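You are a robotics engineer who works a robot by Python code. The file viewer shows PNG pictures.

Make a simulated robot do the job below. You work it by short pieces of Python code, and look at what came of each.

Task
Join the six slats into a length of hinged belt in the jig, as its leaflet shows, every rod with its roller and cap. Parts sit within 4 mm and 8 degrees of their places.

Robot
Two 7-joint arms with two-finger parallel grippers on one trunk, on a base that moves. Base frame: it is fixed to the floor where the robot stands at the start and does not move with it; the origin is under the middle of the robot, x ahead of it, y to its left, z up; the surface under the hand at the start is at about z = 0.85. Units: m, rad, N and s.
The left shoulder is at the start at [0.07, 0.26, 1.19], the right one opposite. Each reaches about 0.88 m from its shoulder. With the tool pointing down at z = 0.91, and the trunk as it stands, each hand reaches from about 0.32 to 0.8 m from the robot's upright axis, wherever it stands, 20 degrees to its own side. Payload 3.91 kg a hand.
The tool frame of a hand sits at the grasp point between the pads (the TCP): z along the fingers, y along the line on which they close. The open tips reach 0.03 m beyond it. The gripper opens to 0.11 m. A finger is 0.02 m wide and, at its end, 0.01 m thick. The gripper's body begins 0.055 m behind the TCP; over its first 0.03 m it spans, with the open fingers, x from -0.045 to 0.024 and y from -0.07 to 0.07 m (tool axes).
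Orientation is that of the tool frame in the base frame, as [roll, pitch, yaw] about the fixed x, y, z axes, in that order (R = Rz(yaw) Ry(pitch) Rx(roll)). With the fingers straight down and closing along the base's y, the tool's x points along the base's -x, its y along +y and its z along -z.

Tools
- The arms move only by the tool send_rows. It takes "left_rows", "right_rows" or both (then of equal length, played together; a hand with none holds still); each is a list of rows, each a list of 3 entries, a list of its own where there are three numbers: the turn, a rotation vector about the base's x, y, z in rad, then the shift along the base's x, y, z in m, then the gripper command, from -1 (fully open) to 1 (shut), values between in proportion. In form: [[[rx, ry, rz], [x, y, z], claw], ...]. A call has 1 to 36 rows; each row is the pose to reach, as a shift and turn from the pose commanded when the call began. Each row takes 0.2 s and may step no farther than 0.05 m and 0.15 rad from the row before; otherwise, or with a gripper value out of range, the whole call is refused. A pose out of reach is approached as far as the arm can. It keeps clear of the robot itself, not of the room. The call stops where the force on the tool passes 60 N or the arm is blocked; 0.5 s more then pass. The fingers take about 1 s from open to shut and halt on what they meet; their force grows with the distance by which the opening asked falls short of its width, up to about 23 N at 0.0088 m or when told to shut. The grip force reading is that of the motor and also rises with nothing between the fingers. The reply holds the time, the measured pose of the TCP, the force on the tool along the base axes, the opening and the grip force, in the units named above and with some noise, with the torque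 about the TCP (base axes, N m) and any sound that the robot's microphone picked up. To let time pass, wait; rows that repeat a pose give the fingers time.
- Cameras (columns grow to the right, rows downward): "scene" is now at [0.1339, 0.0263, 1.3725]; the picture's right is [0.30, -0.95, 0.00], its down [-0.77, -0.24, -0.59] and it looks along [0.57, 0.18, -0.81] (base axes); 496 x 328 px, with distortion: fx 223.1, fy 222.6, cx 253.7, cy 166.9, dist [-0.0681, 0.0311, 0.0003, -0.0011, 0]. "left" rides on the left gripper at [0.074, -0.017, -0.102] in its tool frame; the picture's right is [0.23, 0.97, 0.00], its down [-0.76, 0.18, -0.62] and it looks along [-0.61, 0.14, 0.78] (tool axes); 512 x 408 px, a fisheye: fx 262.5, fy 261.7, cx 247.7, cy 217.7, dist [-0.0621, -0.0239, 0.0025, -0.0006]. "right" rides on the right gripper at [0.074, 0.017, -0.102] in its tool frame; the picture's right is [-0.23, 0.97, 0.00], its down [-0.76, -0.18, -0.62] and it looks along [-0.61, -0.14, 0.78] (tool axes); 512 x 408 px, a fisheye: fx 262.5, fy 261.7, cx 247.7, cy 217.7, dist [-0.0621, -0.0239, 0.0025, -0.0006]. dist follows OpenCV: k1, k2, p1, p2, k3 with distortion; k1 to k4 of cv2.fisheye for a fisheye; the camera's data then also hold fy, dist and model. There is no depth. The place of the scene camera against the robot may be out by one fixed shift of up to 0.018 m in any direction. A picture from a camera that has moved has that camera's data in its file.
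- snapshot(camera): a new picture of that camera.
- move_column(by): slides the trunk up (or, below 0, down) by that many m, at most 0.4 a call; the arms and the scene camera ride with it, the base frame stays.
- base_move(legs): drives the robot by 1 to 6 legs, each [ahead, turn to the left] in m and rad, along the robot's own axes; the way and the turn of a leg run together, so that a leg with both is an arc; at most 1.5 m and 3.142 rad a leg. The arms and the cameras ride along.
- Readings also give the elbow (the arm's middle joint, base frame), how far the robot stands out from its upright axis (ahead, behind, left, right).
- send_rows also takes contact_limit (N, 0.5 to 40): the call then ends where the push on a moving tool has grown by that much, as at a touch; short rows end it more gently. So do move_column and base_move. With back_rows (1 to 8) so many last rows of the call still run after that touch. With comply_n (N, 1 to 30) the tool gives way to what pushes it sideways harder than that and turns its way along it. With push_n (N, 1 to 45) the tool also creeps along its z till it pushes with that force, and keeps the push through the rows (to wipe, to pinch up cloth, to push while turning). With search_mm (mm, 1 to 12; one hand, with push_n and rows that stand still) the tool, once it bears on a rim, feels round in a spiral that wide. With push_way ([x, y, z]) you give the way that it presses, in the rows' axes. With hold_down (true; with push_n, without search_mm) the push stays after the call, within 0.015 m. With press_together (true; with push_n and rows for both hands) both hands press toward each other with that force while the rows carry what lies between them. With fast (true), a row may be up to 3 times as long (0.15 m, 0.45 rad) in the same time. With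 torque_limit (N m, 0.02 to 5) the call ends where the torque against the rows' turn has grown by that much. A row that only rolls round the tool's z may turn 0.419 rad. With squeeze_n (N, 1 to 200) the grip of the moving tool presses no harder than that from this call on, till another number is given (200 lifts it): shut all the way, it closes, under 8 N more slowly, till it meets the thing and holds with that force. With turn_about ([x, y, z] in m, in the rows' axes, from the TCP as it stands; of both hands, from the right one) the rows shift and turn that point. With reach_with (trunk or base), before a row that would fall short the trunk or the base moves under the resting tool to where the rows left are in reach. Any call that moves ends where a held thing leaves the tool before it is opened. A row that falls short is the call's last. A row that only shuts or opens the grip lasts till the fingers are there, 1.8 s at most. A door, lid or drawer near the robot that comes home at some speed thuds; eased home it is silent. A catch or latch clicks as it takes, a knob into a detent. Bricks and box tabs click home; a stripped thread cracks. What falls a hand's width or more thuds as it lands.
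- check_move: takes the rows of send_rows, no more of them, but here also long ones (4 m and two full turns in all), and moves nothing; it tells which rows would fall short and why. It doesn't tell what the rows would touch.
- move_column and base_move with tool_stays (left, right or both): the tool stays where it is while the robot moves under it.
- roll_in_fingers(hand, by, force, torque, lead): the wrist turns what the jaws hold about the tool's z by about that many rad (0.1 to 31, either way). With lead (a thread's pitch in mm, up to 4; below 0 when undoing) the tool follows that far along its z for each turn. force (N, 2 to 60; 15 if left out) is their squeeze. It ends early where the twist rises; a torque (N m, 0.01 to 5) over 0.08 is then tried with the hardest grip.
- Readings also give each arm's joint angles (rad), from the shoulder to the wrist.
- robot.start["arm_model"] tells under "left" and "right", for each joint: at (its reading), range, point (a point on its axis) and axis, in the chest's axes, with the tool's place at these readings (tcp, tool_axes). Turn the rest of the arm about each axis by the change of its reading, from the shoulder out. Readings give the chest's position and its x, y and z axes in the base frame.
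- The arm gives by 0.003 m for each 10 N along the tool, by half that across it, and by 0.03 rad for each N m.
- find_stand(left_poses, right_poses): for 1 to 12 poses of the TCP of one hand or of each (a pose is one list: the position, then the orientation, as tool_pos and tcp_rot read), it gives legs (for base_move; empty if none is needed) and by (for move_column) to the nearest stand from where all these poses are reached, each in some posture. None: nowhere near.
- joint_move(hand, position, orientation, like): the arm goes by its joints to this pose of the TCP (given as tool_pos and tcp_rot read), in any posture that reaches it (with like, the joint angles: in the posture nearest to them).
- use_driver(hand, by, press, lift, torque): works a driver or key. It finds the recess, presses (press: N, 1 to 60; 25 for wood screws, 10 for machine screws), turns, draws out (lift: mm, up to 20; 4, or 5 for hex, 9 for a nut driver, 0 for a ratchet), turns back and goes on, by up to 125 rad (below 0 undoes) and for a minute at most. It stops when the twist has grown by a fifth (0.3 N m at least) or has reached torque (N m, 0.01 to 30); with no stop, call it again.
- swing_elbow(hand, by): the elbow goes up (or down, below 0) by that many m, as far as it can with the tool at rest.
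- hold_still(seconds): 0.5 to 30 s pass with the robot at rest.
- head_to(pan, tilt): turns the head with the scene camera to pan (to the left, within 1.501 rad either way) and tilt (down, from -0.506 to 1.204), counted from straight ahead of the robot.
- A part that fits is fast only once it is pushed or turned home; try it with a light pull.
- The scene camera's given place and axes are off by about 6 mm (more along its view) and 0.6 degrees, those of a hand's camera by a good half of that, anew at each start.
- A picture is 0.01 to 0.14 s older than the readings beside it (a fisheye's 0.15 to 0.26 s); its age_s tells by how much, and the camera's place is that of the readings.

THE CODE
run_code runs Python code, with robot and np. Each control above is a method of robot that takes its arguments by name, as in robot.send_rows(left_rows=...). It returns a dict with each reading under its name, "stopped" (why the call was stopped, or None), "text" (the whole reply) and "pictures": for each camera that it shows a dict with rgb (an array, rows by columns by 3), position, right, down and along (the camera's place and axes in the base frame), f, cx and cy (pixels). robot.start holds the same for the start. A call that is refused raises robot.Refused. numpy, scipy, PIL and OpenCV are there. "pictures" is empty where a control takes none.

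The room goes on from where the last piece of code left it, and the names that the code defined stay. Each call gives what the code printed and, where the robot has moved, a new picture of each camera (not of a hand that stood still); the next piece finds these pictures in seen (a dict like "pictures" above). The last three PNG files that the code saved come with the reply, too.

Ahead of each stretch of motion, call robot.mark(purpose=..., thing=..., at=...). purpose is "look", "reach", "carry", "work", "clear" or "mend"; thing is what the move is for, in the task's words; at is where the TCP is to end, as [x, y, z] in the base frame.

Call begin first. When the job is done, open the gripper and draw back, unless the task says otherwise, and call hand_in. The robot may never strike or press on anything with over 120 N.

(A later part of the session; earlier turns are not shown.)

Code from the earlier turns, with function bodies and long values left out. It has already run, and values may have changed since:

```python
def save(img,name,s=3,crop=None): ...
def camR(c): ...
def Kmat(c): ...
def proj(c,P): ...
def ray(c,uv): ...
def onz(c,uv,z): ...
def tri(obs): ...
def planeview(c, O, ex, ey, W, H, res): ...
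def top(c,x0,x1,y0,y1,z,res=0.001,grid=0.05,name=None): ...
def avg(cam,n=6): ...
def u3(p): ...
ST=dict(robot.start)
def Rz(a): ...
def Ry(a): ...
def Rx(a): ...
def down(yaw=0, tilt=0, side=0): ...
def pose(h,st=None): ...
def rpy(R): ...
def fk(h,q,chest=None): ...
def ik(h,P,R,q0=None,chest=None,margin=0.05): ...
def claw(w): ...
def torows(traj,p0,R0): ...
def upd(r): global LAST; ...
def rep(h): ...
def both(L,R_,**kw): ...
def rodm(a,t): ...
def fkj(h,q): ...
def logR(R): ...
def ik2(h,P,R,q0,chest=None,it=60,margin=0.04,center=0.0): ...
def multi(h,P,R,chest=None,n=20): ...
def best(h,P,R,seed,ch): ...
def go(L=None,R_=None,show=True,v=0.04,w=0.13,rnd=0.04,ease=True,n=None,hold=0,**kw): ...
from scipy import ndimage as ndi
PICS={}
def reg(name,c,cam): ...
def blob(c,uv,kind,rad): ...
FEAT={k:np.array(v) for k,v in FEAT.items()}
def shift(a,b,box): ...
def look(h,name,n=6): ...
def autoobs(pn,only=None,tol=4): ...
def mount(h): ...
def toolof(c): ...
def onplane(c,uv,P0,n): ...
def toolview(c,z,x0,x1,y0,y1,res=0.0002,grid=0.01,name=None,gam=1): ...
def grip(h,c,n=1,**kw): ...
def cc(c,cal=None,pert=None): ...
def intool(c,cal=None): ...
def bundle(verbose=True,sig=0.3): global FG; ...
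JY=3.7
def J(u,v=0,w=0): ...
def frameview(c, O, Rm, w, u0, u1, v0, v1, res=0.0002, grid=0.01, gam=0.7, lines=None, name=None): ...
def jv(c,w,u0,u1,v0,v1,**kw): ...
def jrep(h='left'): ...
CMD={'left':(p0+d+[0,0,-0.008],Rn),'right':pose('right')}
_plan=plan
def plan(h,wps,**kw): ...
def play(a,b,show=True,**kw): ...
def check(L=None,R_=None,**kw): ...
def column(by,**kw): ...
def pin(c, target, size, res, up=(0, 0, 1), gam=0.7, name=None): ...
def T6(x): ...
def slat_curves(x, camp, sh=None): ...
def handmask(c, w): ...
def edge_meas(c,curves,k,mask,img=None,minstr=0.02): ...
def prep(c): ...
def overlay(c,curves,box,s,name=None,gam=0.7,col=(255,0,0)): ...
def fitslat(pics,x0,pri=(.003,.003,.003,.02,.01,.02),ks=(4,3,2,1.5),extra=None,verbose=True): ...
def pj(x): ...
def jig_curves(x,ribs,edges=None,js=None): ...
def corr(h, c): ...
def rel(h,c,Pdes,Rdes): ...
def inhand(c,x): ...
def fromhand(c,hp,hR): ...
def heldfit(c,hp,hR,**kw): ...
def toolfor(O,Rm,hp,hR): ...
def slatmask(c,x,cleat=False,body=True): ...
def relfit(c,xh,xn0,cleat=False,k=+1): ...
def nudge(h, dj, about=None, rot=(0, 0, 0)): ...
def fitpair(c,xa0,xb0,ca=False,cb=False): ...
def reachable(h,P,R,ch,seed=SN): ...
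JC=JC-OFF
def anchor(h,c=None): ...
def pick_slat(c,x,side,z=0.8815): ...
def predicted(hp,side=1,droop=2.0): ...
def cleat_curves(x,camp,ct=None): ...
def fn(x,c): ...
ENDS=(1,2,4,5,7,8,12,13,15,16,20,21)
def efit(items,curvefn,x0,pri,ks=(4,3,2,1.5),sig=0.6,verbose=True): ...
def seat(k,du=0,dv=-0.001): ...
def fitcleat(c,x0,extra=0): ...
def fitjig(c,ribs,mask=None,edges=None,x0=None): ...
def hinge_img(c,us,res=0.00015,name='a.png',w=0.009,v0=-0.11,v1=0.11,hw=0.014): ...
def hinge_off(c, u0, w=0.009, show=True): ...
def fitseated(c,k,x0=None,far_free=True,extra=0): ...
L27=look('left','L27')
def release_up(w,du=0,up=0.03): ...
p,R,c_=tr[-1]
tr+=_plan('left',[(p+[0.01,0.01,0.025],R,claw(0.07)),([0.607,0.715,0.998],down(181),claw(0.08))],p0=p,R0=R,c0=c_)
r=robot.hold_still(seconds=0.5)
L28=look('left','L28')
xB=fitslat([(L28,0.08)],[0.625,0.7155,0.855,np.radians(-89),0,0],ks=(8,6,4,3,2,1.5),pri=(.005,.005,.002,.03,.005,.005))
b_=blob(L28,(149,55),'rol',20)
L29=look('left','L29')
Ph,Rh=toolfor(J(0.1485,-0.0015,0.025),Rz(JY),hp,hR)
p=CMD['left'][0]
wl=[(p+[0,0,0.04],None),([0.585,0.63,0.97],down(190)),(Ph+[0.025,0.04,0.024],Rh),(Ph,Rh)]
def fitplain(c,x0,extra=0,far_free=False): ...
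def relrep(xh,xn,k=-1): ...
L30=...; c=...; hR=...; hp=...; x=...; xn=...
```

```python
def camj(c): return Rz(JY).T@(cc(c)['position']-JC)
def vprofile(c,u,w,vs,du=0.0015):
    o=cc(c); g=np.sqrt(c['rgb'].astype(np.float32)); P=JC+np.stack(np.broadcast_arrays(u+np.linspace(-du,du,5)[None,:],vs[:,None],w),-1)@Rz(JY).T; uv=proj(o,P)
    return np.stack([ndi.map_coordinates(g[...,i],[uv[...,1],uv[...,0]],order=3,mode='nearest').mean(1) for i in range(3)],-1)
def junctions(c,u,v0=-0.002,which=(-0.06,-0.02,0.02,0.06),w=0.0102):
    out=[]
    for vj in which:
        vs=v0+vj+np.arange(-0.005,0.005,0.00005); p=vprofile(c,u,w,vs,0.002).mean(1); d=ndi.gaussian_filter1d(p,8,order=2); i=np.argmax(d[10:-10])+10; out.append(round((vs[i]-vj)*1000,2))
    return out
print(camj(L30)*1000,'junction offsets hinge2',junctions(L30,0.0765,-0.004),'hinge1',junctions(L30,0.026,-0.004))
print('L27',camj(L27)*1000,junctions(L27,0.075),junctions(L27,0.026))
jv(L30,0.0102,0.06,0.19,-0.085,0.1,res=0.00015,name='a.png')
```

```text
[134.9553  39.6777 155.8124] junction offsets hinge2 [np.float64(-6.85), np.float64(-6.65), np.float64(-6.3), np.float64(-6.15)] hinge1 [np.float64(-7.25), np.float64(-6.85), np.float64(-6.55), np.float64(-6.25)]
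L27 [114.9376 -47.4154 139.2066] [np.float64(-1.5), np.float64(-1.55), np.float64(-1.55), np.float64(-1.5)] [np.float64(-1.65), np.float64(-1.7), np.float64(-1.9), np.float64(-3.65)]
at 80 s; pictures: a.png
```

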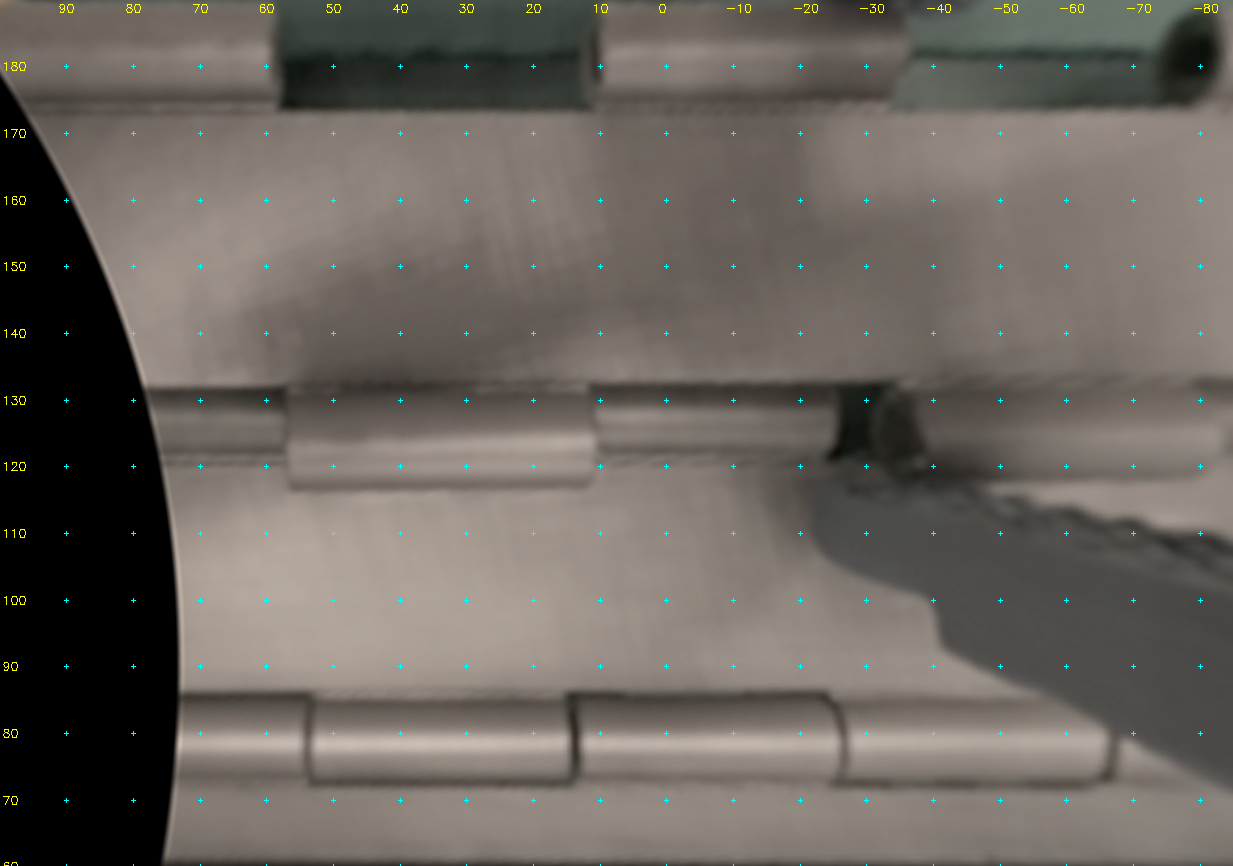

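```python
def nadir_v(c,xh,side):
    # held slat's lengthwise place from the knuckle ends nearest to the camera's foot point
    def f(x,cam):
        cs=slat_curves(np.r_[xh[:3]+Rz(JY)@[0,x[0],0],xh[3:]],cam['position']); return [cs[i] for i in ((5,7,15,16) if side<0 else (2,4,12,13))]
    dv=efit([(prep(c),handmask(c,ST['left_grip_width']))],f,[0.0],[0.002],ks=(2,1.5),verbose=False)[0]
    return (Rz(JY).T@(xh[:3]-JC))[1]+dv
P,R=nudge('left',(0.9,-0.9,-7.5),x[:3],(-1.3,0,-0.5))
go(L=[(P,R)],v=0.003,hold=3)
L31=look('left','L31'); x,hp,hR=heldfit(L31,hp,hR,pri=(.002,.002,.002,.02,.01,.005)); xn=fitplain(L31,xn,slatmask(L31,x),True); d=relrep(x,xn)
print('held v %.2f'%(nadir_v(L31,x,-1)*1000),'junctions',junctions(L31,0.0765,-0.005))
jv(L31,0.0102,0.06,0.14,-0.085,0.1,res=0.00015,name='a.png')
```

```text
t 81.5 rows 7 stopped: None
left p [0.4571 0.313  0.9456] rpy [180.   -1.4  93.5] F [-0.9, 0.2, -3.6] T [-0.07, 0.03, 0.01] w 0.0626 gf 23.2
   err mm [ 0.9  0.3 -0.8] deg [ 0.38 -0.01  0.31] q [ 1.63  0.83 -2.09  2.4  -1.23 -0.31  1.57] chest z 1.2957
  edges 149 med px 0.27
in hand [19.4  1.4 27.5] turn deg [-0.07 -0.74 -0.31]
  edges 29 med px 0.57
held jig mm [149.9  -4.   18.4] yaw 0.03 pitch 0.72 roll -0.04
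nbr  jig mm [101.   -6.2   3.5] yaw -0.01 pitch 0.29 roll -0.00
rel mm [-1.07  2.22 14.97] yaw 0.05
held v -4.05 junctions [np.float64(-6.65), np.float64(-6.7), np.float64(-6.45), np.float64(-6.35)]
at 82 s; pictures: scene, left, a.png
```

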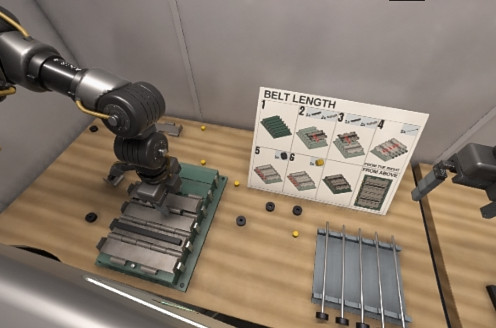

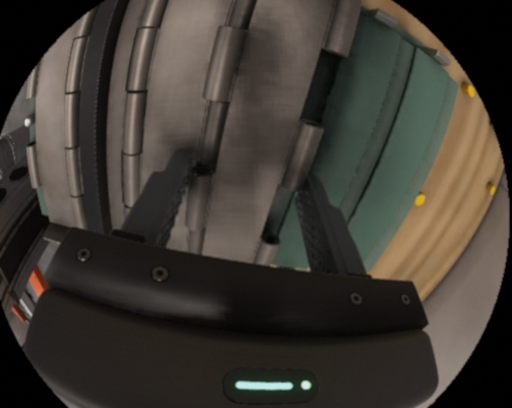

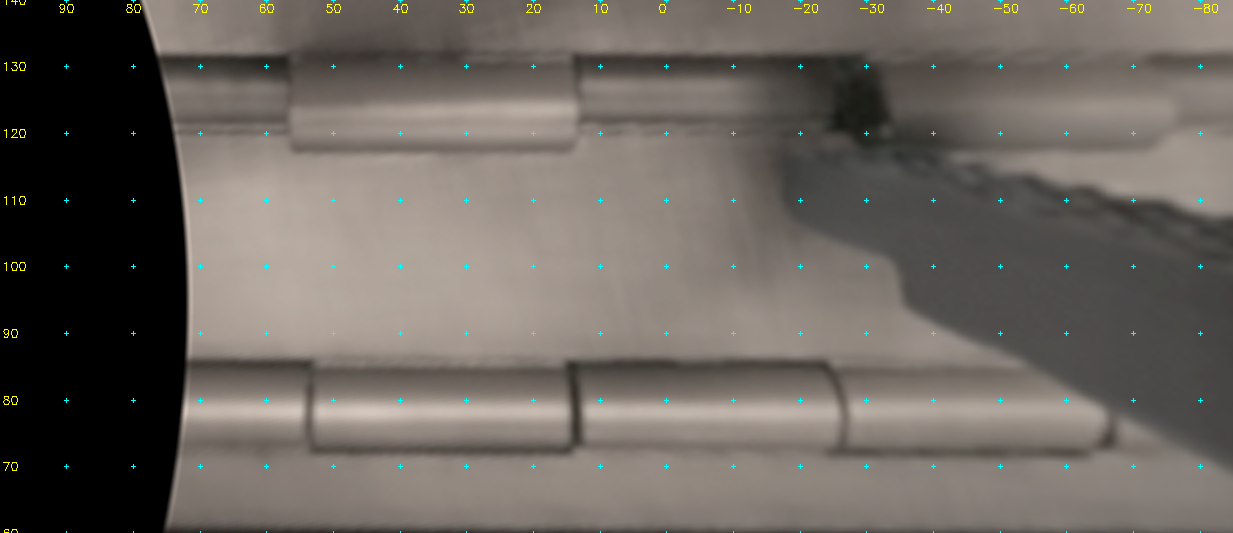

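```python
P,R=nudge('left',(1.1,-2.2,-0.5),x[:3],(-0.6,0,0))
play([(P,R,1.0)]*4,None)
L32=look('left','L32'); x,hp,hR=heldfit(L32,hp,hR,pri=(.002,.002,.002,.02,.01,.005)); xn=fitplain(L32,xn,slatmask(L32,x),True); d=relrep(x,xn)
print('held v %.2f'%(nadir_v(L32,x,-1)*1000),'junctions',junctions(L32,0.0765,-0.005))
for n_ in ('L27','L28','L29','L30','L31','L32'): print(n_,((PICS[n_]['tool_read'][0]-toolof(PICS[n_])[0])*1000).round(1))
print(mount('left')[0])
```

```text
t 82.4 rows 4 stopped: None
left p [0.459  0.3098 0.9449] rpy [179.9  -1.   93.4] F [0.3, -0.2, -3.8] T [-0.06, 0.01, -0.02] w 0.0626 gf 23.5
   err mm [ 1.6 -1.1 -1.2] deg [ 0.58 -0.05  0.25] q [ 1.63  0.84 -2.08  2.39 -1.23 -0.31  1.55] chest z 1.2957
  edges 149 med px 0.27
in hand [19.5  1.4 27.5] turn deg [-0.13 -0.7  -0.28]
  edges 37 med px 0.31
held jig mm [152.9  -4.6  17.8] yaw 0.03 pitch 0.13 roll -0.19
nbr  jig mm [103.4  -5.2   2.7] yaw -0.13 pitch 0.28 roll -0.01
rel mm [-0.56  0.75 15.13] yaw 0.15
held v -4.61 junctions [np.float64(-5.35), np.float64(-5.35), np.float64(-5.15), np.float64(-5.1)]
L27 [-0.3  0.4  1.4]
L28 [1.5 1.3 1.1]
L29 [-0.3  1.2 -0.9]
L30 [ 0.  -0.5 -1.4]
L31 [ 0.3  2.  -0.6]
L32 [-0.8 -1.1 -0.9]
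[ 0.0741 -0.0173 -0.1018]
at 82 s; pictures: scene
```

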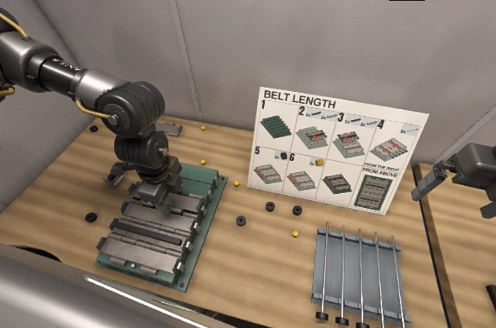

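```python
P,R=nudge('left',(0.3,-0.2,-7.0))
go(L=[(P,R)],v=0.002,hold=2,contact_limit=5)
L33=look('left','L33'); x,hp,hR=heldfit(L33,hp,hR,pri=(.002,.002,.002,.02,.01,.005)); xn=fitplain(L33,xn,slatmask(L33,x),True); d=relrep(x,xn)
print('held v %.2f'%(nadir_v(L33,x,-1)*1000),'junctions',junctions(L33,0.0765,-0.005))
jv(L33,0.0102,0.06,0.14,-0.085,0.1,res=0.00015,name='a.png')
```

```text
t 84.2 rows 8 stopped: None
left p [0.4572 0.3101 0.9404] rpy [180.   -1.   93.4] F [0.0, 0.3, -3.6] T [-0.07, 0.0, 0.04] w 0.0626 gf 23.0
   err mm [-0.5 -0.6  1.3] deg [0.57 0.01 0.25] q [ 1.61  0.84 -2.09  2.38 -1.22 -0.33  1.54] chest z 1.2957
  edges 151 med px 0.24
in hand [19.4  1.4 27.6] turn deg [-0.18 -0.66 -0.31]
  edges 30 med px 0.17
held jig mm [150.5  -5.8  11.3] yaw 0.08 pitch 0.17 roll -0.17
nbr  jig mm [102.   -6.2   2.3] yaw -0.12 pitch 0.28 roll -0.01
rel mm [-1.47  0.47  8.91] yaw 0.21
held v -5.92 junctions [np.float64(-6.75), np.float64(-6.55), np.float64(-6.2), np.float64(-6.05)]
at 84 s; pictures: scene, left, a.png
```

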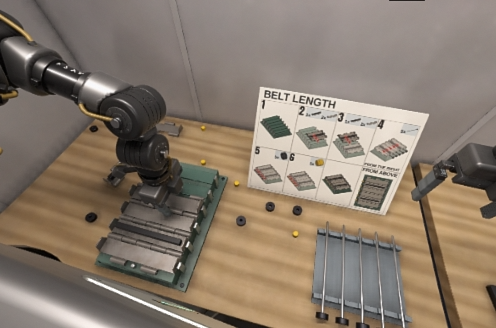

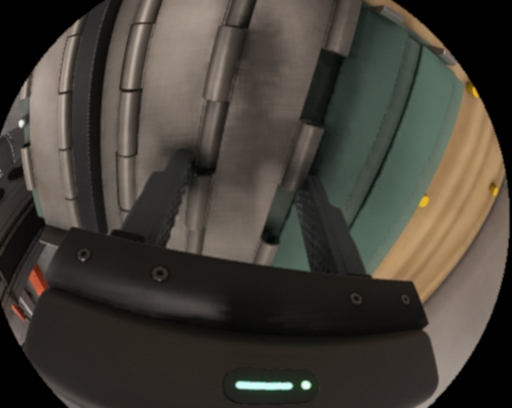

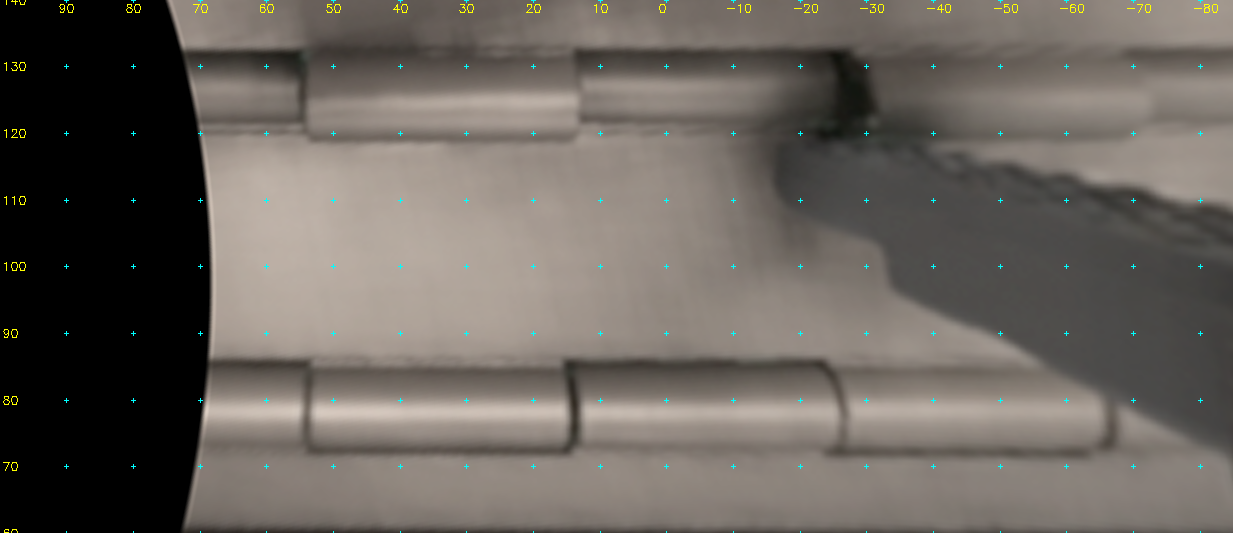

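```python
P,R=nudge('left',(1.7,0,-2.0))
robot.mark(purpose='clear',thing='plain slat',at=[0.459,0.311,0.99])
play([(P,R,1.0)]*3+[(P,R,claw(0.0648))]*4,None)
L34=look('left','L34'); hinge_off(L34,0.1265); hinge_off(L34,0.078); hinge_off(L34,0.028,w=0.007); hinge_img(L34,[0.126,0.077])
x4=fitseated(L34,3,seat(3,0.001,-0.006)); print('B',pj(x4))
```

```text
t 85.7 rows 7 stopped: None
left p [0.4586 0.3083 0.9377] rpy [-179.8   -0.6   93.4] F [-1.0, -0.1, 3.0] T [-0.05, 0.13, 0.02] w 0.0655 gf 0.1
   err mm [-0.8 -2.5  0.6] deg [0.22 0.23 0.19] q [ 1.61  0.84 -2.08  2.37 -1.21 -0.32  1.52] chest z 1.2955
hinge 126: far minus near mm {-61: (0.8, np.float64(0.99)), 19: (0.0, np.float64(1.0))}
hinge 78: far minus near mm {-21: (0.0, np.float64(0.99)), 19: (-0.3, np.float64(1.0))}
hinge 28: far minus near mm {-61: (0.5, np.float64(1.0)), -21: (0.3, np.float64(1.0)), 19: (0.7, np.float64(1.0))}
  edges 121 med px 0.25
B jig mm [153.8  -4.4   4.1] yaw 0.76 pitch 0.24 roll 0.00
at 86 s; pictures: scene, a.png
```

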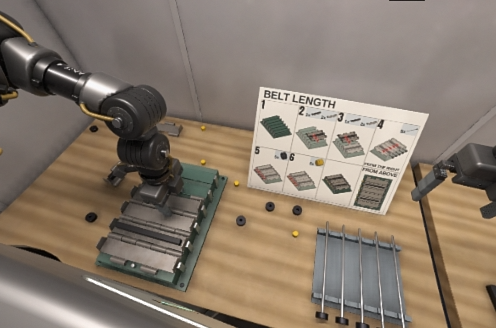

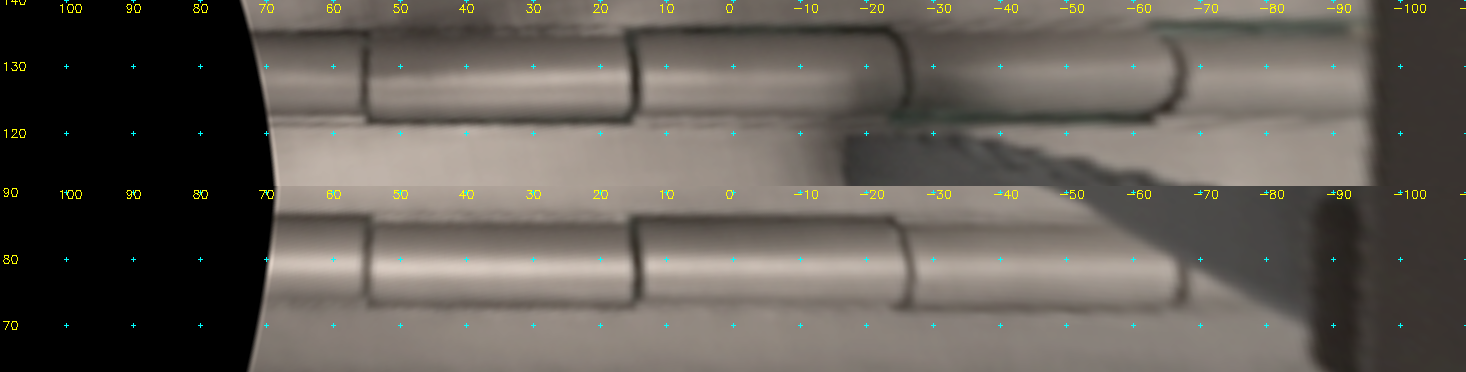

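```python
tr=release_up(0.0655)[1:]; p,R,c_=tr[-1]
tr+=_plan('left',[(p+[0.005,0.01,0.022],R,claw(0.06)),([0.555,0.53,0.975],down(185),claw(0.03)),([0.571,0.561,0.925],down(174.2),claw(0.03))],p0=p,R0=R,c0=c_)
tr+=[tr[-1]]*2
robot.mark(purpose='reach',thing='second cleat slat',at=[0.569,0.561,0.893])
print(robot.check_move(left_rows=torows(tr,*CMD['left']))['text'],len(tr))
play(tr,None)
L35=look('left','L35')
def fitfreecleat(c,x0,ks=(8,6,4,3,2,1.5),pri=(.005,.005,.002,.03,.005,.005)):
    return efit([(prep(c),handmask(c,ST['left_grip_width']))],lambda x,cam: slat_curves(x,cam['position'])+cleat_curves(x,cam['position']),x0,pri,ks)
xE=fitfreecleat(L35,[0.569,0.561,0.8545,np.radians(-95.8),0,0]); print(xE[:3],np.degrees(xE[3:]))
c=prep(L35); overlay(c,slat_curves(xE,c['position'])+cleat_curves(xE,c['position']),(130,0,400,270),3,'a.png')
```

```text
every row is in reach 22
t 90.5 rows 22 stopped: None
left p [0.5717 0.5613 0.9246] rpy [-179.9   -0.3   -5.8] F [0.4, -0.4, -0.2] T [0.0, -0.02, -0.01] w 0.0301 gf 0.1
   err mm [ 0.7  0.3 -0.4] deg [ 0.11 -0.36  0.01] q [ 1.7   1.16 -2.17  1.54 -1.09  0.06 -1.29] chest z 1.289
  edges 228 med px 0.24
[0.569  0.5613 0.8539] [-95.8849   0.0666   0.0069]
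at 90 s; pictures: scene, left, a.png
```

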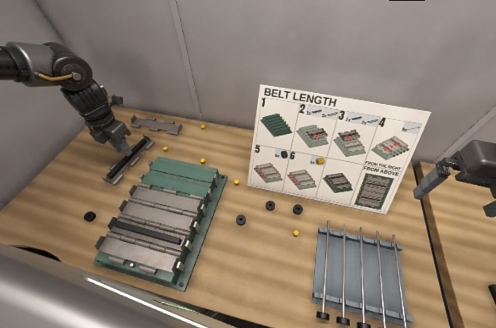

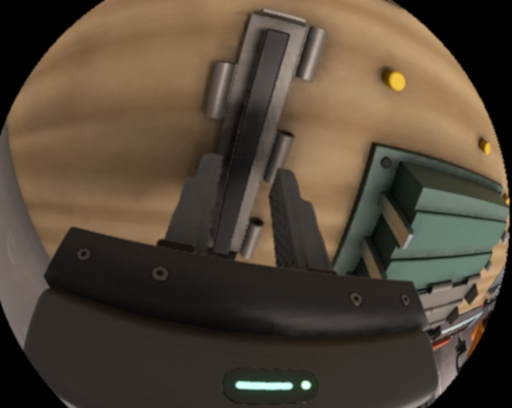

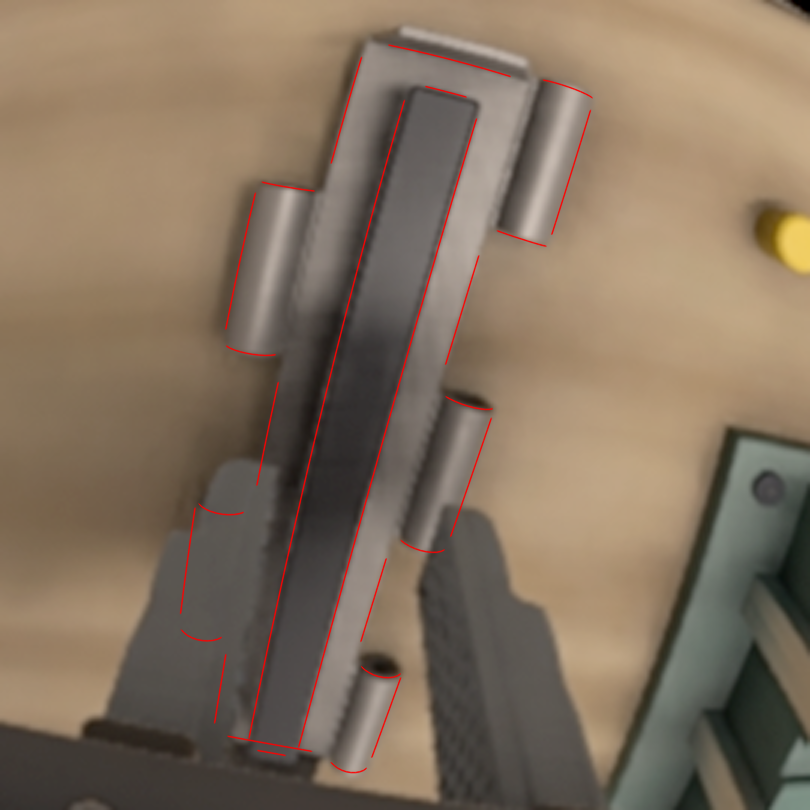

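```python
Rg=down(np.degrees(xE[3])-90)
P=xE[:3]-Rg[:,1]*0.0012; P[2]=0.8925; P[:2]+=(CMD['left'][0]-toolof(L35)[0])[:2]
go(L=[(P+[0,0,0.015],Rg,claw(0.024)),(P,Rg,claw(0.024))],v=0.012,rnd=0.008); grip('left',1.0)
L36=look('left','L36'); x=fitfreecleat(L36,xE,ks=(3,2,1.5),pri=(.002,.002,.001,.02,.005,.005)); hp,hR=inhand(L36,x); print('in hand',hp*1000,np.degrees(x[3:]))
hp=hp+[0,0,0.001]
robot.mark(purpose='carry',thing='cleat slat to the fifth bed of the jig',at=J(0.2,0,0.043).tolist())
Ph,Rh=toolfor(J(0.203,-0.005,0.023),Rz(JY+0.3),hp,hR)
p=CMD['left'][0]
wl=[(p+[0,0,0.06],None),([0.565,0.52,0.99],down(200)),(Ph+[0.015,0.02,0.026],Rh),(Ph,Rh)]
if ST['left_grip_width']>0.012 and check(L=wl):
    go(L=wl,hold=3,rnd=0.02,v=0.04)
    L37=look('left','L37'); x=fitfreecleat(L37,fromhand(L37,hp,hR),ks=(3,2,1.5),pri=(.001,.001,.001,.01,.005,.005)); hp,hR=inhand(L37,x)
    xn=fitplain(L37,x4,slatmask(L37,x,True),True); d=relrep(x,xn)
    print('held v %.2f'%(nadir_v(L37,x,-1)*1000),'junctions',junctions(L37,0.128,-0.005))
    jv(L37,0.0102,0.11,0.24,-0.085,0.1,res=0.00015,name='a.png')
```

```text
t 91.7 rows 5 stopped: None
left p [0.5695 0.5632 0.8913] rpy [-179.9   -0.3   -5.8] F [0.3, -0.5, 0.4] T [-0.01, 0.0, 0.01] w 0.0241 gf 0.1
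   err mm [ 0.9 -0.1 -1.2] deg [ 0.11 -0.36  0.1 ] q [ 1.61  1.14 -2.17  1.49 -1.01  0.06 -1.31] chest z 1.2891
t 93.2 stopped None
left p [0.5693 0.5633 0.8913] rpy [-179.9   -0.3   -5.8] F [-1.1, -0.1, -0.2] T [-0.07, 0.03, 0.04] w 0.0137 gf 22.3
  edges 155 med px 0.27
in hand [-0.8769  1.625  38.4235] [-95.9249   0.0906   0.0594]
18 rows: every row is in reach
t 97.7 rows 21 stopped: None
left p [0.5116 0.334  0.965 ] rpy [179.9  -0.3  94.5] F [0.4, 0.8, -4.9] T [0.02, 0.03, 0.02] w 0.0137 gf 23.1
   err mm [ 3.3 -0.2  1.8] deg [ 0.1  -0.09  0.27] q [ 1.7   0.9  -2.03  2.23 -1.24 -0.15  1.36] chest z 1.2905
  edges 141 med px 0.36
  edges 74 med px 0.29
held jig mm [205.   -4.3  25.6] yaw 0.53 pitch 0.30 roll -0.03
nbr  jig mm [152.3  -3.8   4.4] yaw 0.92 pitch 0.24 roll 0.00
rel mm [ 2.73 -1.35 21.22] yaw -0.38
held v -4.36 junctions [np.float64(-5.5), np.float64(-5.15), np.float64(-4.85), np.float64(-4.6)]
at 98 s; pictures: scene, left, a.png
```

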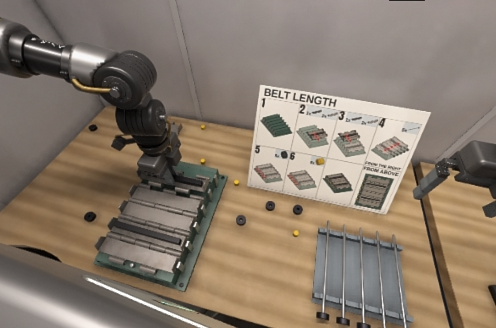

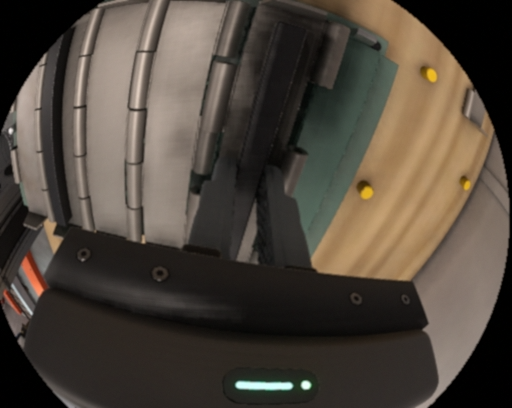

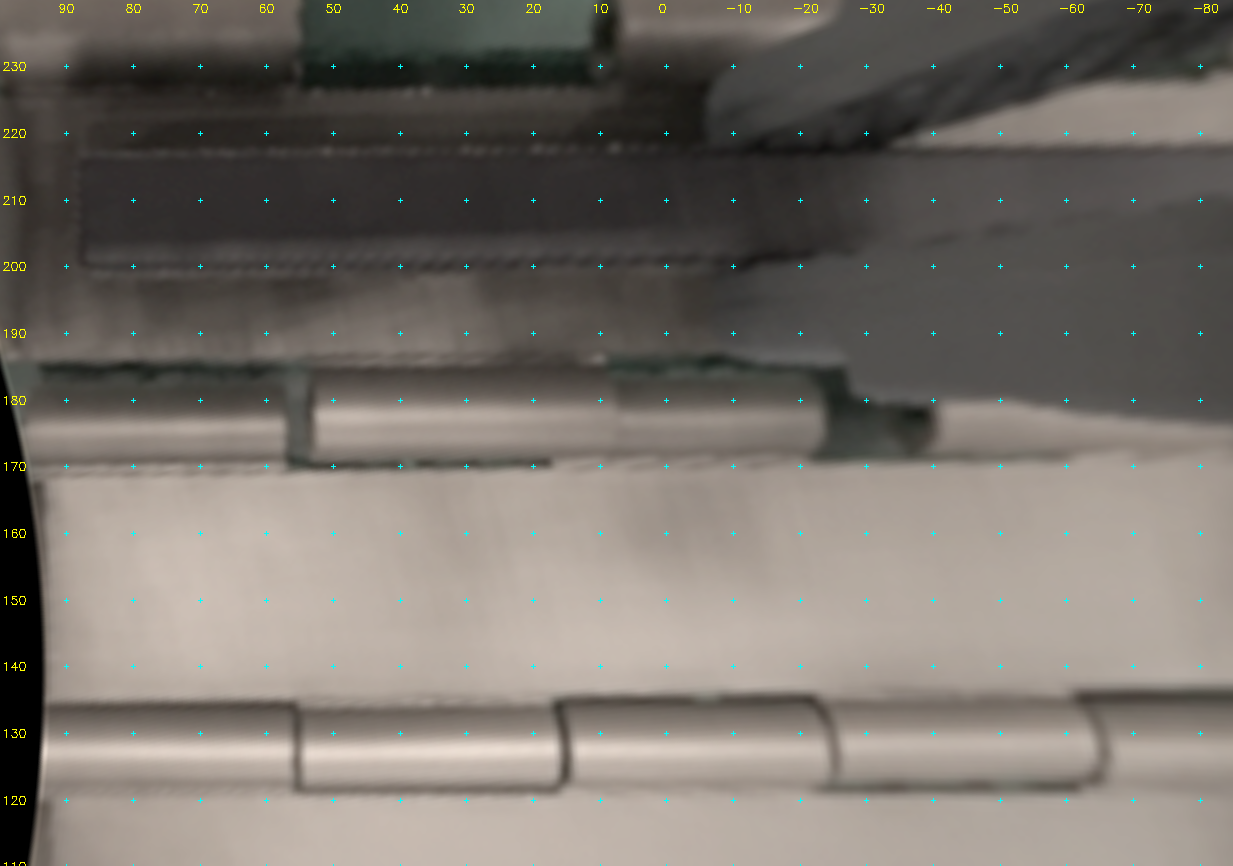

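```python
def meas5(name):
    global x,hp,hR,xn
    c=look('left',name); x=fitfreecleat(c,fromhand(c,hp,hR),ks=(3,2,1.5),pri=(.001,.001,.001,.01,.005,.005)); hp,hR=inhand(c,x)
    xn=fitplain(c,xn,slatmask(c,x,True),True); relrep(x,xn); hingerel(x,xn); return c
def hingerel(xh,xn):
    Oh,Rh_=T6(xh); On,Rn=T6(xn); Rj=Rz(JY)
    for v in (-0.06,0.06): print('  hinge offset at v=%d:'%(v*1000),(Rj.T@(Oh+Rh_@[-0.025,v,0]-On-Rn@[0.025,v,0])*1000).round(2))
P,R=nudge('left',(-2.9,0.9,-6),x[:3],(0,0,-0.1))
go(L=[(P,R)],v=0.003,hold=3)
L38=meas5('L38')
```

```text
t 99.2 rows 7 stopped: None
left p [0.5065 0.3331 0.9575] rpy [179.9  -0.3  94.5] F [-0.5, -0.6, -3.7] T [0.0, 0.03, -0.01] w 0.0137 gf 23.0
   err mm [ 1.1 -1.8  0.3] deg [ 0.1  -0.09  0.37] q [ 1.69  0.91 -2.04  2.24 -1.23 -0.18  1.36] chest z 1.2905
  edges 154 med px 0.34
  edges 49 med px 0.28
held jig mm [201.1  -4.7  20.4] yaw 0.48 pitch 0.46 roll -0.08
nbr  jig mm [151.8  -4.9   4.9] yaw 1.28 pitch 0.22 roll 0.00
rel mm [-0.68 -0.95 15.52] yaw -0.80
  hinge offset at v=-60: [-1.49 -0.63 15.24]
  hinge offset at v=60: [ 0.17 -0.61 15.73]
at 99 s; pictures: scene, left
```

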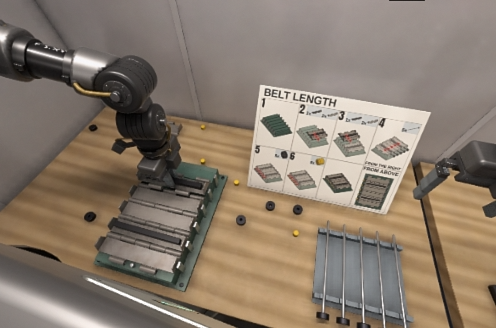

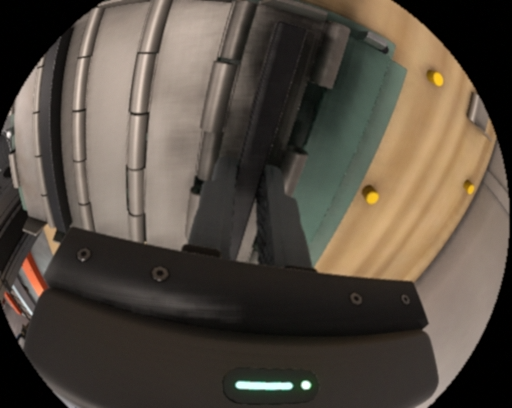

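```python
P1,R=nudge('left',(0.6,0.8,-0.5)); P2,_=nudge('left',(0.6,0.8,-15.5))
play([(P1,R,1.0)]+_plan('left',[(P2,R)],p0=P1,R0=R,v=0.0025)+[(P2,R,1.0)]*2,None,contact_limit=8)
L39=meas5('L39'); hinge_off(L39,0.177); hinge_off(L39,0.128); hinge_img(L39,[0.177,0.127])
```

```text
t 101.6 rows 11 stopped: None
left p [0.5065 0.3349 0.9421] rpy [179.8  -0.3  94.4] F [1.5, -2.0, -3.0] T [0.04, -0.02, -0.03] w 0.0137 gf 23.4
   err mm [ 0.6 -0.9  0.4] deg [ 0.11 -0.2   0.25] q [ 1.65  0.9  -2.04  2.21 -1.21 -0.21  1.34] chest z 1.2893
  edges 145 med px 0.36
  edges 42 med px 0.36
held jig mm [201.8  -4.4   2.7] yaw 0.29 pitch 0.56 roll -0.13
nbr  jig mm [152.6  -3.7   5.9] yaw 0.82 pitch 0.18 roll 0.01
rel mm [-0.78 -1.36 -3.21] yaw -0.53
  hinge offset at v=-60: [-1.32 -1.14 -3.66]
  hinge offset at v=60: [-0.21 -1.13 -2.86]
hinge 177: far minus near mm {19: (-0.3, np.float64(0.99)), 59: (-0.2, np.float64(1.0))}
hinge 128: far minus near mm {-21: (0.4, np.float64(1.0)), 19: (-0.3, np.float64(0.99)), 59: (-0.4, np.float64(0.99))}
at 102 s; pictures: scene, left, a.png
```

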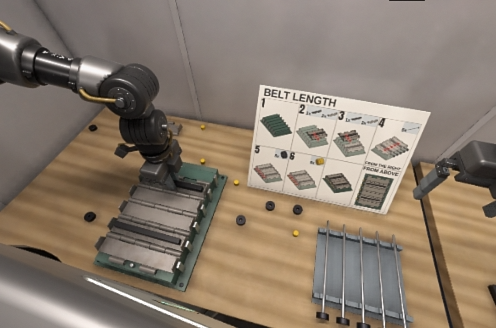

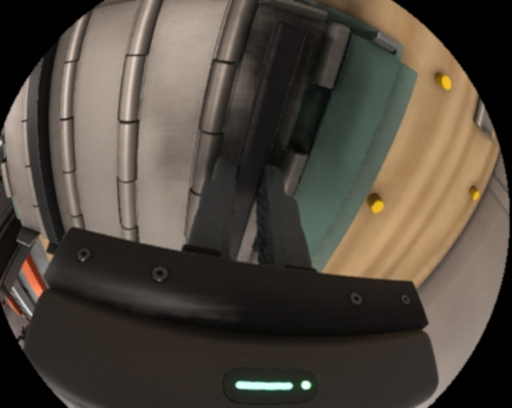

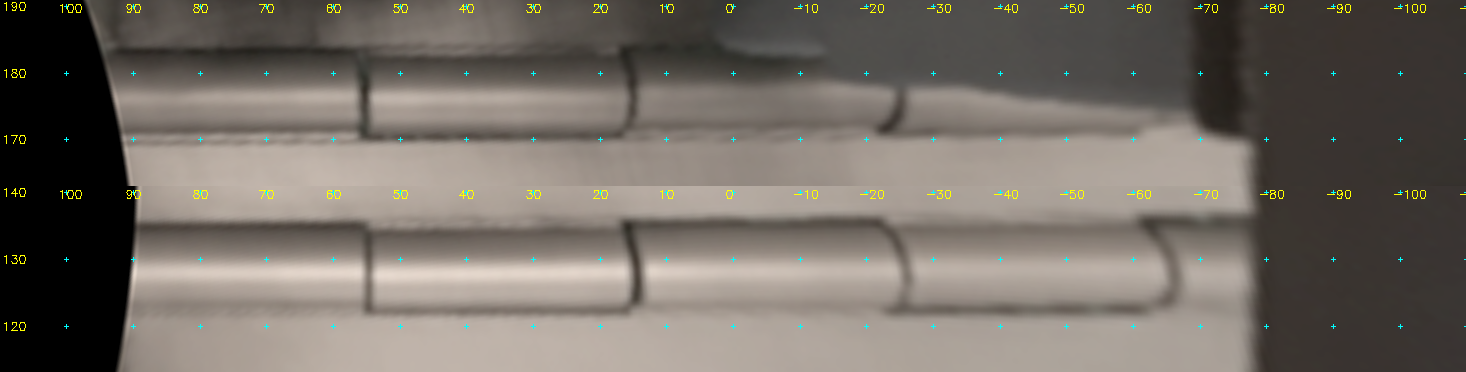

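```python
P,R=nudge('left',(0,0,-1.8))
play([(P,R,1.0)]*2,None)
robot.mark(purpose='clear',thing='cleat slat',at=[0.507,0.335,0.99])
tr=[(P,R,claw(0.022))]*2+_plan('left',[(P+[0,0,0.03],R,claw(0.026))],p0=P,R0=R,c0=claw(0.022),v=0.015,ease=False,n=3)
p,R,c_=tr[-1]
tr+=_plan('left',[(p+[0.01,0.01,0.02],R,claw(0.04)),([0.70,0.51,0.975],down(274),claw(0.08)),([0.745,0.543,0.925],down(274),claw(0.08))],p0=p,R0=R,c0=c_)
tr+=[tr[-1]]*2
print(robot.check_move(left_rows=torows(tr+[(np.array([0.745,0.543,0.88]),down(274),0)],*CMD['left']))['text'],len(tr))
```

```text
t 102.1 rows 2 stopped: None
left p [0.5065 0.3349 0.9421] rpy [179.9  -0.3  94.4] F [2.2, -0.5, 2.8] T [0.05, 0.03, -0.07] w 0.0137 gf 23.5
   err mm [ 0.6 -0.9  2.2] deg [ 0.1  -0.09  0.25] q [ 1.64  0.9  -2.04  2.21 -1.21 -0.21  1.34] chest z 1.2895
every row is in reach 18
at 102 s; pictures: scene
```

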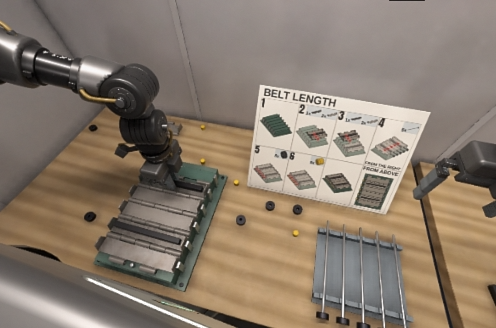

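```python
play(tr[:5],None,show=False)
robot.mark(purpose='reach',thing='last plain slat',at=[0.744,0.543,0.882])
L40=look('left','L40',3)
play(tr[5:],None)
L41=look('left','L41'); xC=fitslat([(L41,0.08)],[0.743,0.563,0.8545,np.radians(184),0,0],ks=(8,6,4,3,2,1.5),pri=(.005,.005,.002,.03,.005,.005)); print(xC[:3],np.degrees(xC[3:]))
c=prep(L41); overlay(c,slat_curves(xC,c['position']),(100,0,400,270),3,'a.png')
hinge_img(L40,[0.177,0.127,0.077,0.027],name='b.png')
```

```text
t 107.3 rows 13 stopped: None
left p [0.7475 0.5418 0.9251] rpy [179.9  -0.2  94.2] F [-0.3, 0.2, -0.2] T [0.01, 0.01, 0.02] w 0.0794 gf 0.1
   err mm [ 2.5 -1.2  0.1] deg [ 0.24 -0.07  0.19] q [ 1.49  0.5  -2.41  0.42 -1.03  0.73  0.24] chest z 1.291
  edges 202 med px 0.18
[0.7474 0.5622 0.8556] [183.6449   0.1852   0.0071]
at 107 s; pictures: scene, left, a.png, b.png
```

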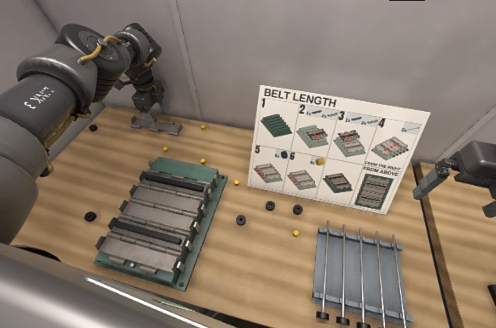

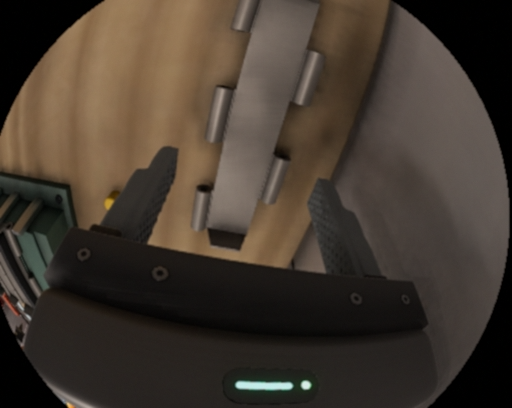

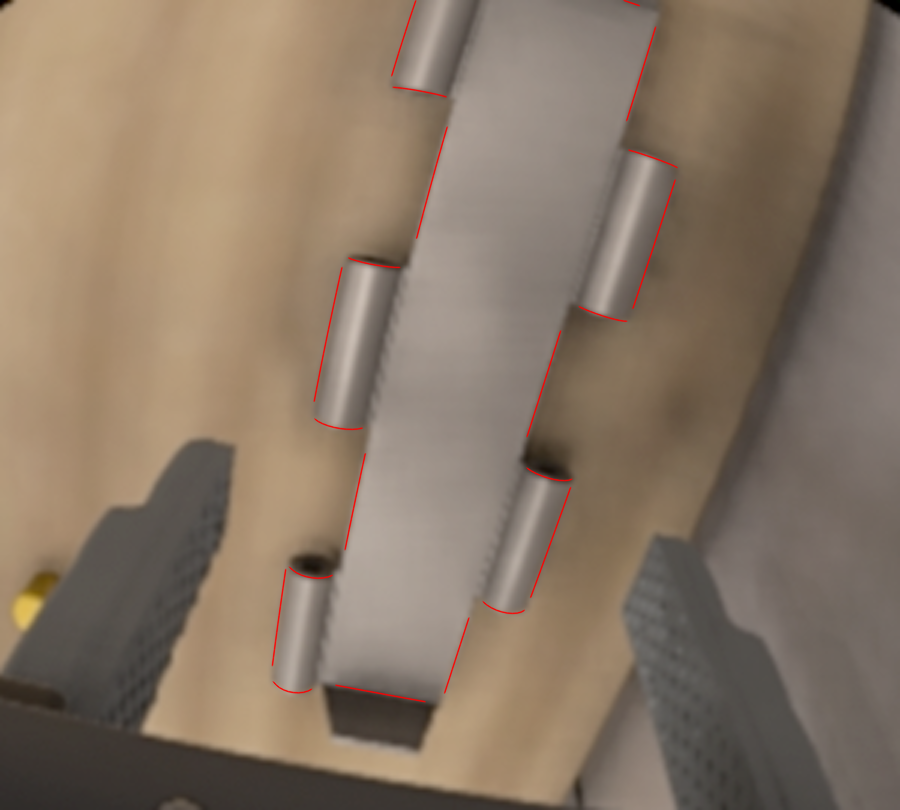

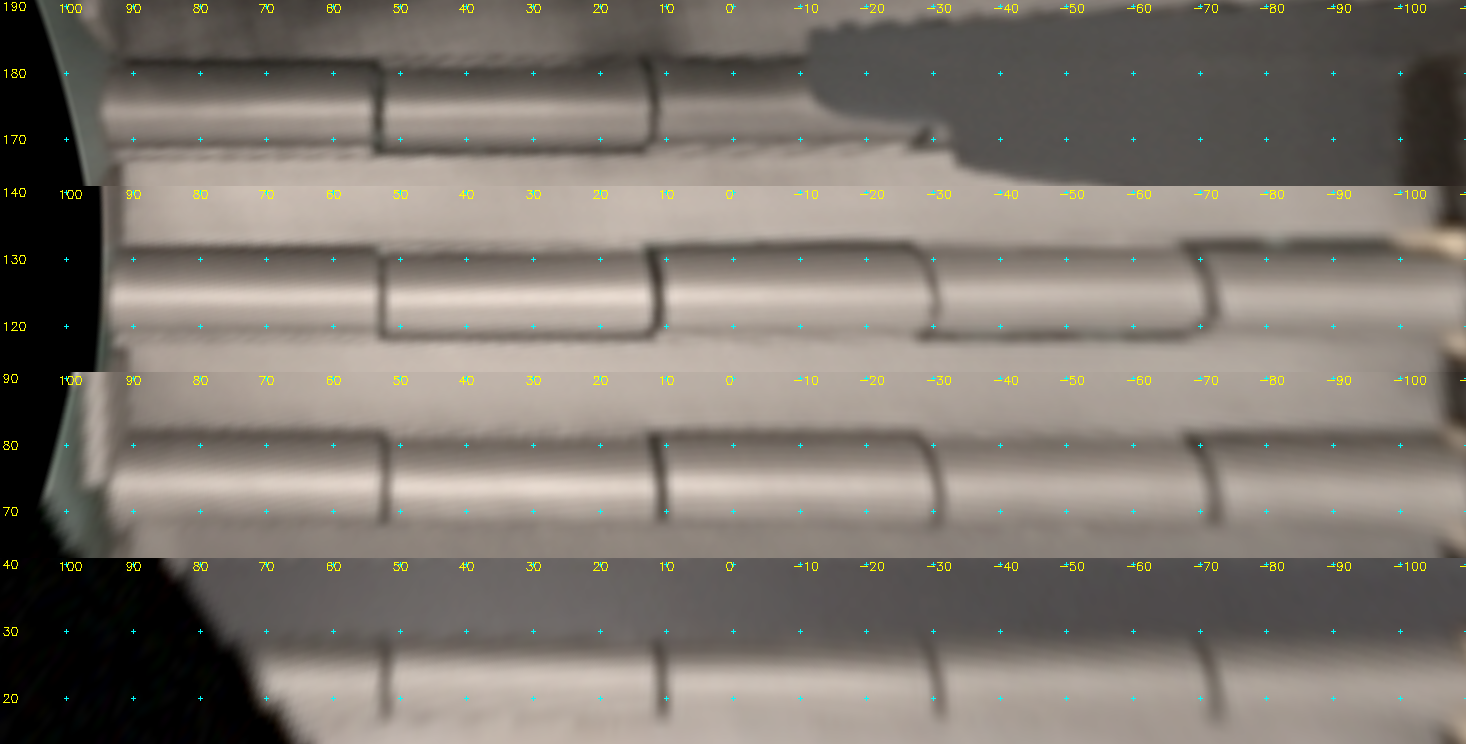

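```python
anchor('left',L41)
pick_slat(L41,xC,1,z=0.8828)
L42=look('left','L42'); x=fitslat([(L42,ST['left_grip_width'])],xC); hp,hR=inhand(L42,x); print('in hand',hp*1000)
hp,hR=predicted(hp,1,2.0)
robot.mark(purpose='carry',thing='plain slat to the sixth bed of the jig',at=J(0.25,0.018,0.037).tolist())
Ph,Rh=toolfor(J(0.251,-0.001,0.025),Rz(JY+0.3),hp,hR)
p=CMD['left'][0]
wl=[(p+[-0.003,0,0.04],None),([0.66,0.51,0.985],down(255)),([0.62,0.44,0.995],down(180)),(Ph+[0.02,0.01,0.03],Rh),(Ph,Rh)]
if ST['left_grip_width']>0.06 and check(L=wl,w=0.14):
    go(L=wl,hold=3,rnd=0.02,v=0.04,w=0.14)
    L43=look('left','L43'); x,hp,hR=heldfit(L43,hp,hR,ks=(5,4,3,2,1.5),pri=(.002,.002,.002,.02,.01,.005)); xn=fitcleat(L43,seat(4),slatmask(L43,x)); d=relrep(x,xn); hingerel(x,xn)
    print('held v %.2f'%(nadir_v(L43,x,1)*1000),'junctions',junctions(L43,0.176,-0.001),camj(L43)*1000)
    jv(L43,0.0102,0.16,0.29,-0.11,0.085,res=0.00016,name='a.png')
```

```text
t 108.7 rows 5 stopped: None
left p [0.7489 0.5422 0.8813] rpy [-179.9   -0.3   93.8] F [-0.2, -0.2, 0.5] T [0.01, 0.03, 0.0] w 0.0744 gf 0.1
   err mm [-0.3  0.2 -1.5] deg [0.33 0.17 0.15] q [ 1.38  0.44 -2.56  0.32 -0.83  0.87  0.39] chest z 1.291
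t 109.8 stopped None
left p [0.7484 0.5423 0.8824] rpy [-180.    -0.2   93.8] F [-1.3, 0.1, 0.6] T [-0.08, -0.09, 0.02] w 0.0627 gf 22.5
  edges 153 med px 0.18
in hand [19.9377  1.4276 27.8706]
27 rows: every row is in reach
t 116.0 rows 30 stopped: None
left p [0.5569 0.3623 0.952 ] rpy [179.8  -2.2 -85.5] F [0.3, -0.4, -2.8] T [0.1, -0.02, -0.02] w 0.0626 gf 22.8
   err mm [-0.7  0.6 -2.2] deg [-0.25  0.19  0.45] q [ 1.78  0.91 -2.18  2.02 -1.08 -0.05 -2.02] chest z 1.2898
  edges 144 med px 0.24
in hand [19.8  1.4 28.7] turn deg [ 0.04 -2.35  0.15]
  edges 111 med px 0.22
held jig mm [252.1  -0.2  23.6] yaw 0.55 pitch 0.10 roll 0.10
nbr  jig mm [199.    0.4   2.8] yaw 0.36 pitch 0.32 roll 0.00
rel mm [ 3.08 -0.89 20.82] yaw 0.19
  hinge offset at v=-60: [ 3.28 -0.95 21.09]
  hinge offset at v=60: [ 2.89 -0.95 20.63]
held v -0.20 junctions [np.float64(0.45), np.float64(0.4), np.float64(0.35), np.float64(-4.6)] [268.402  -44.5302 153.2326]
at 116 s; pictures: scene, left, a.png
```

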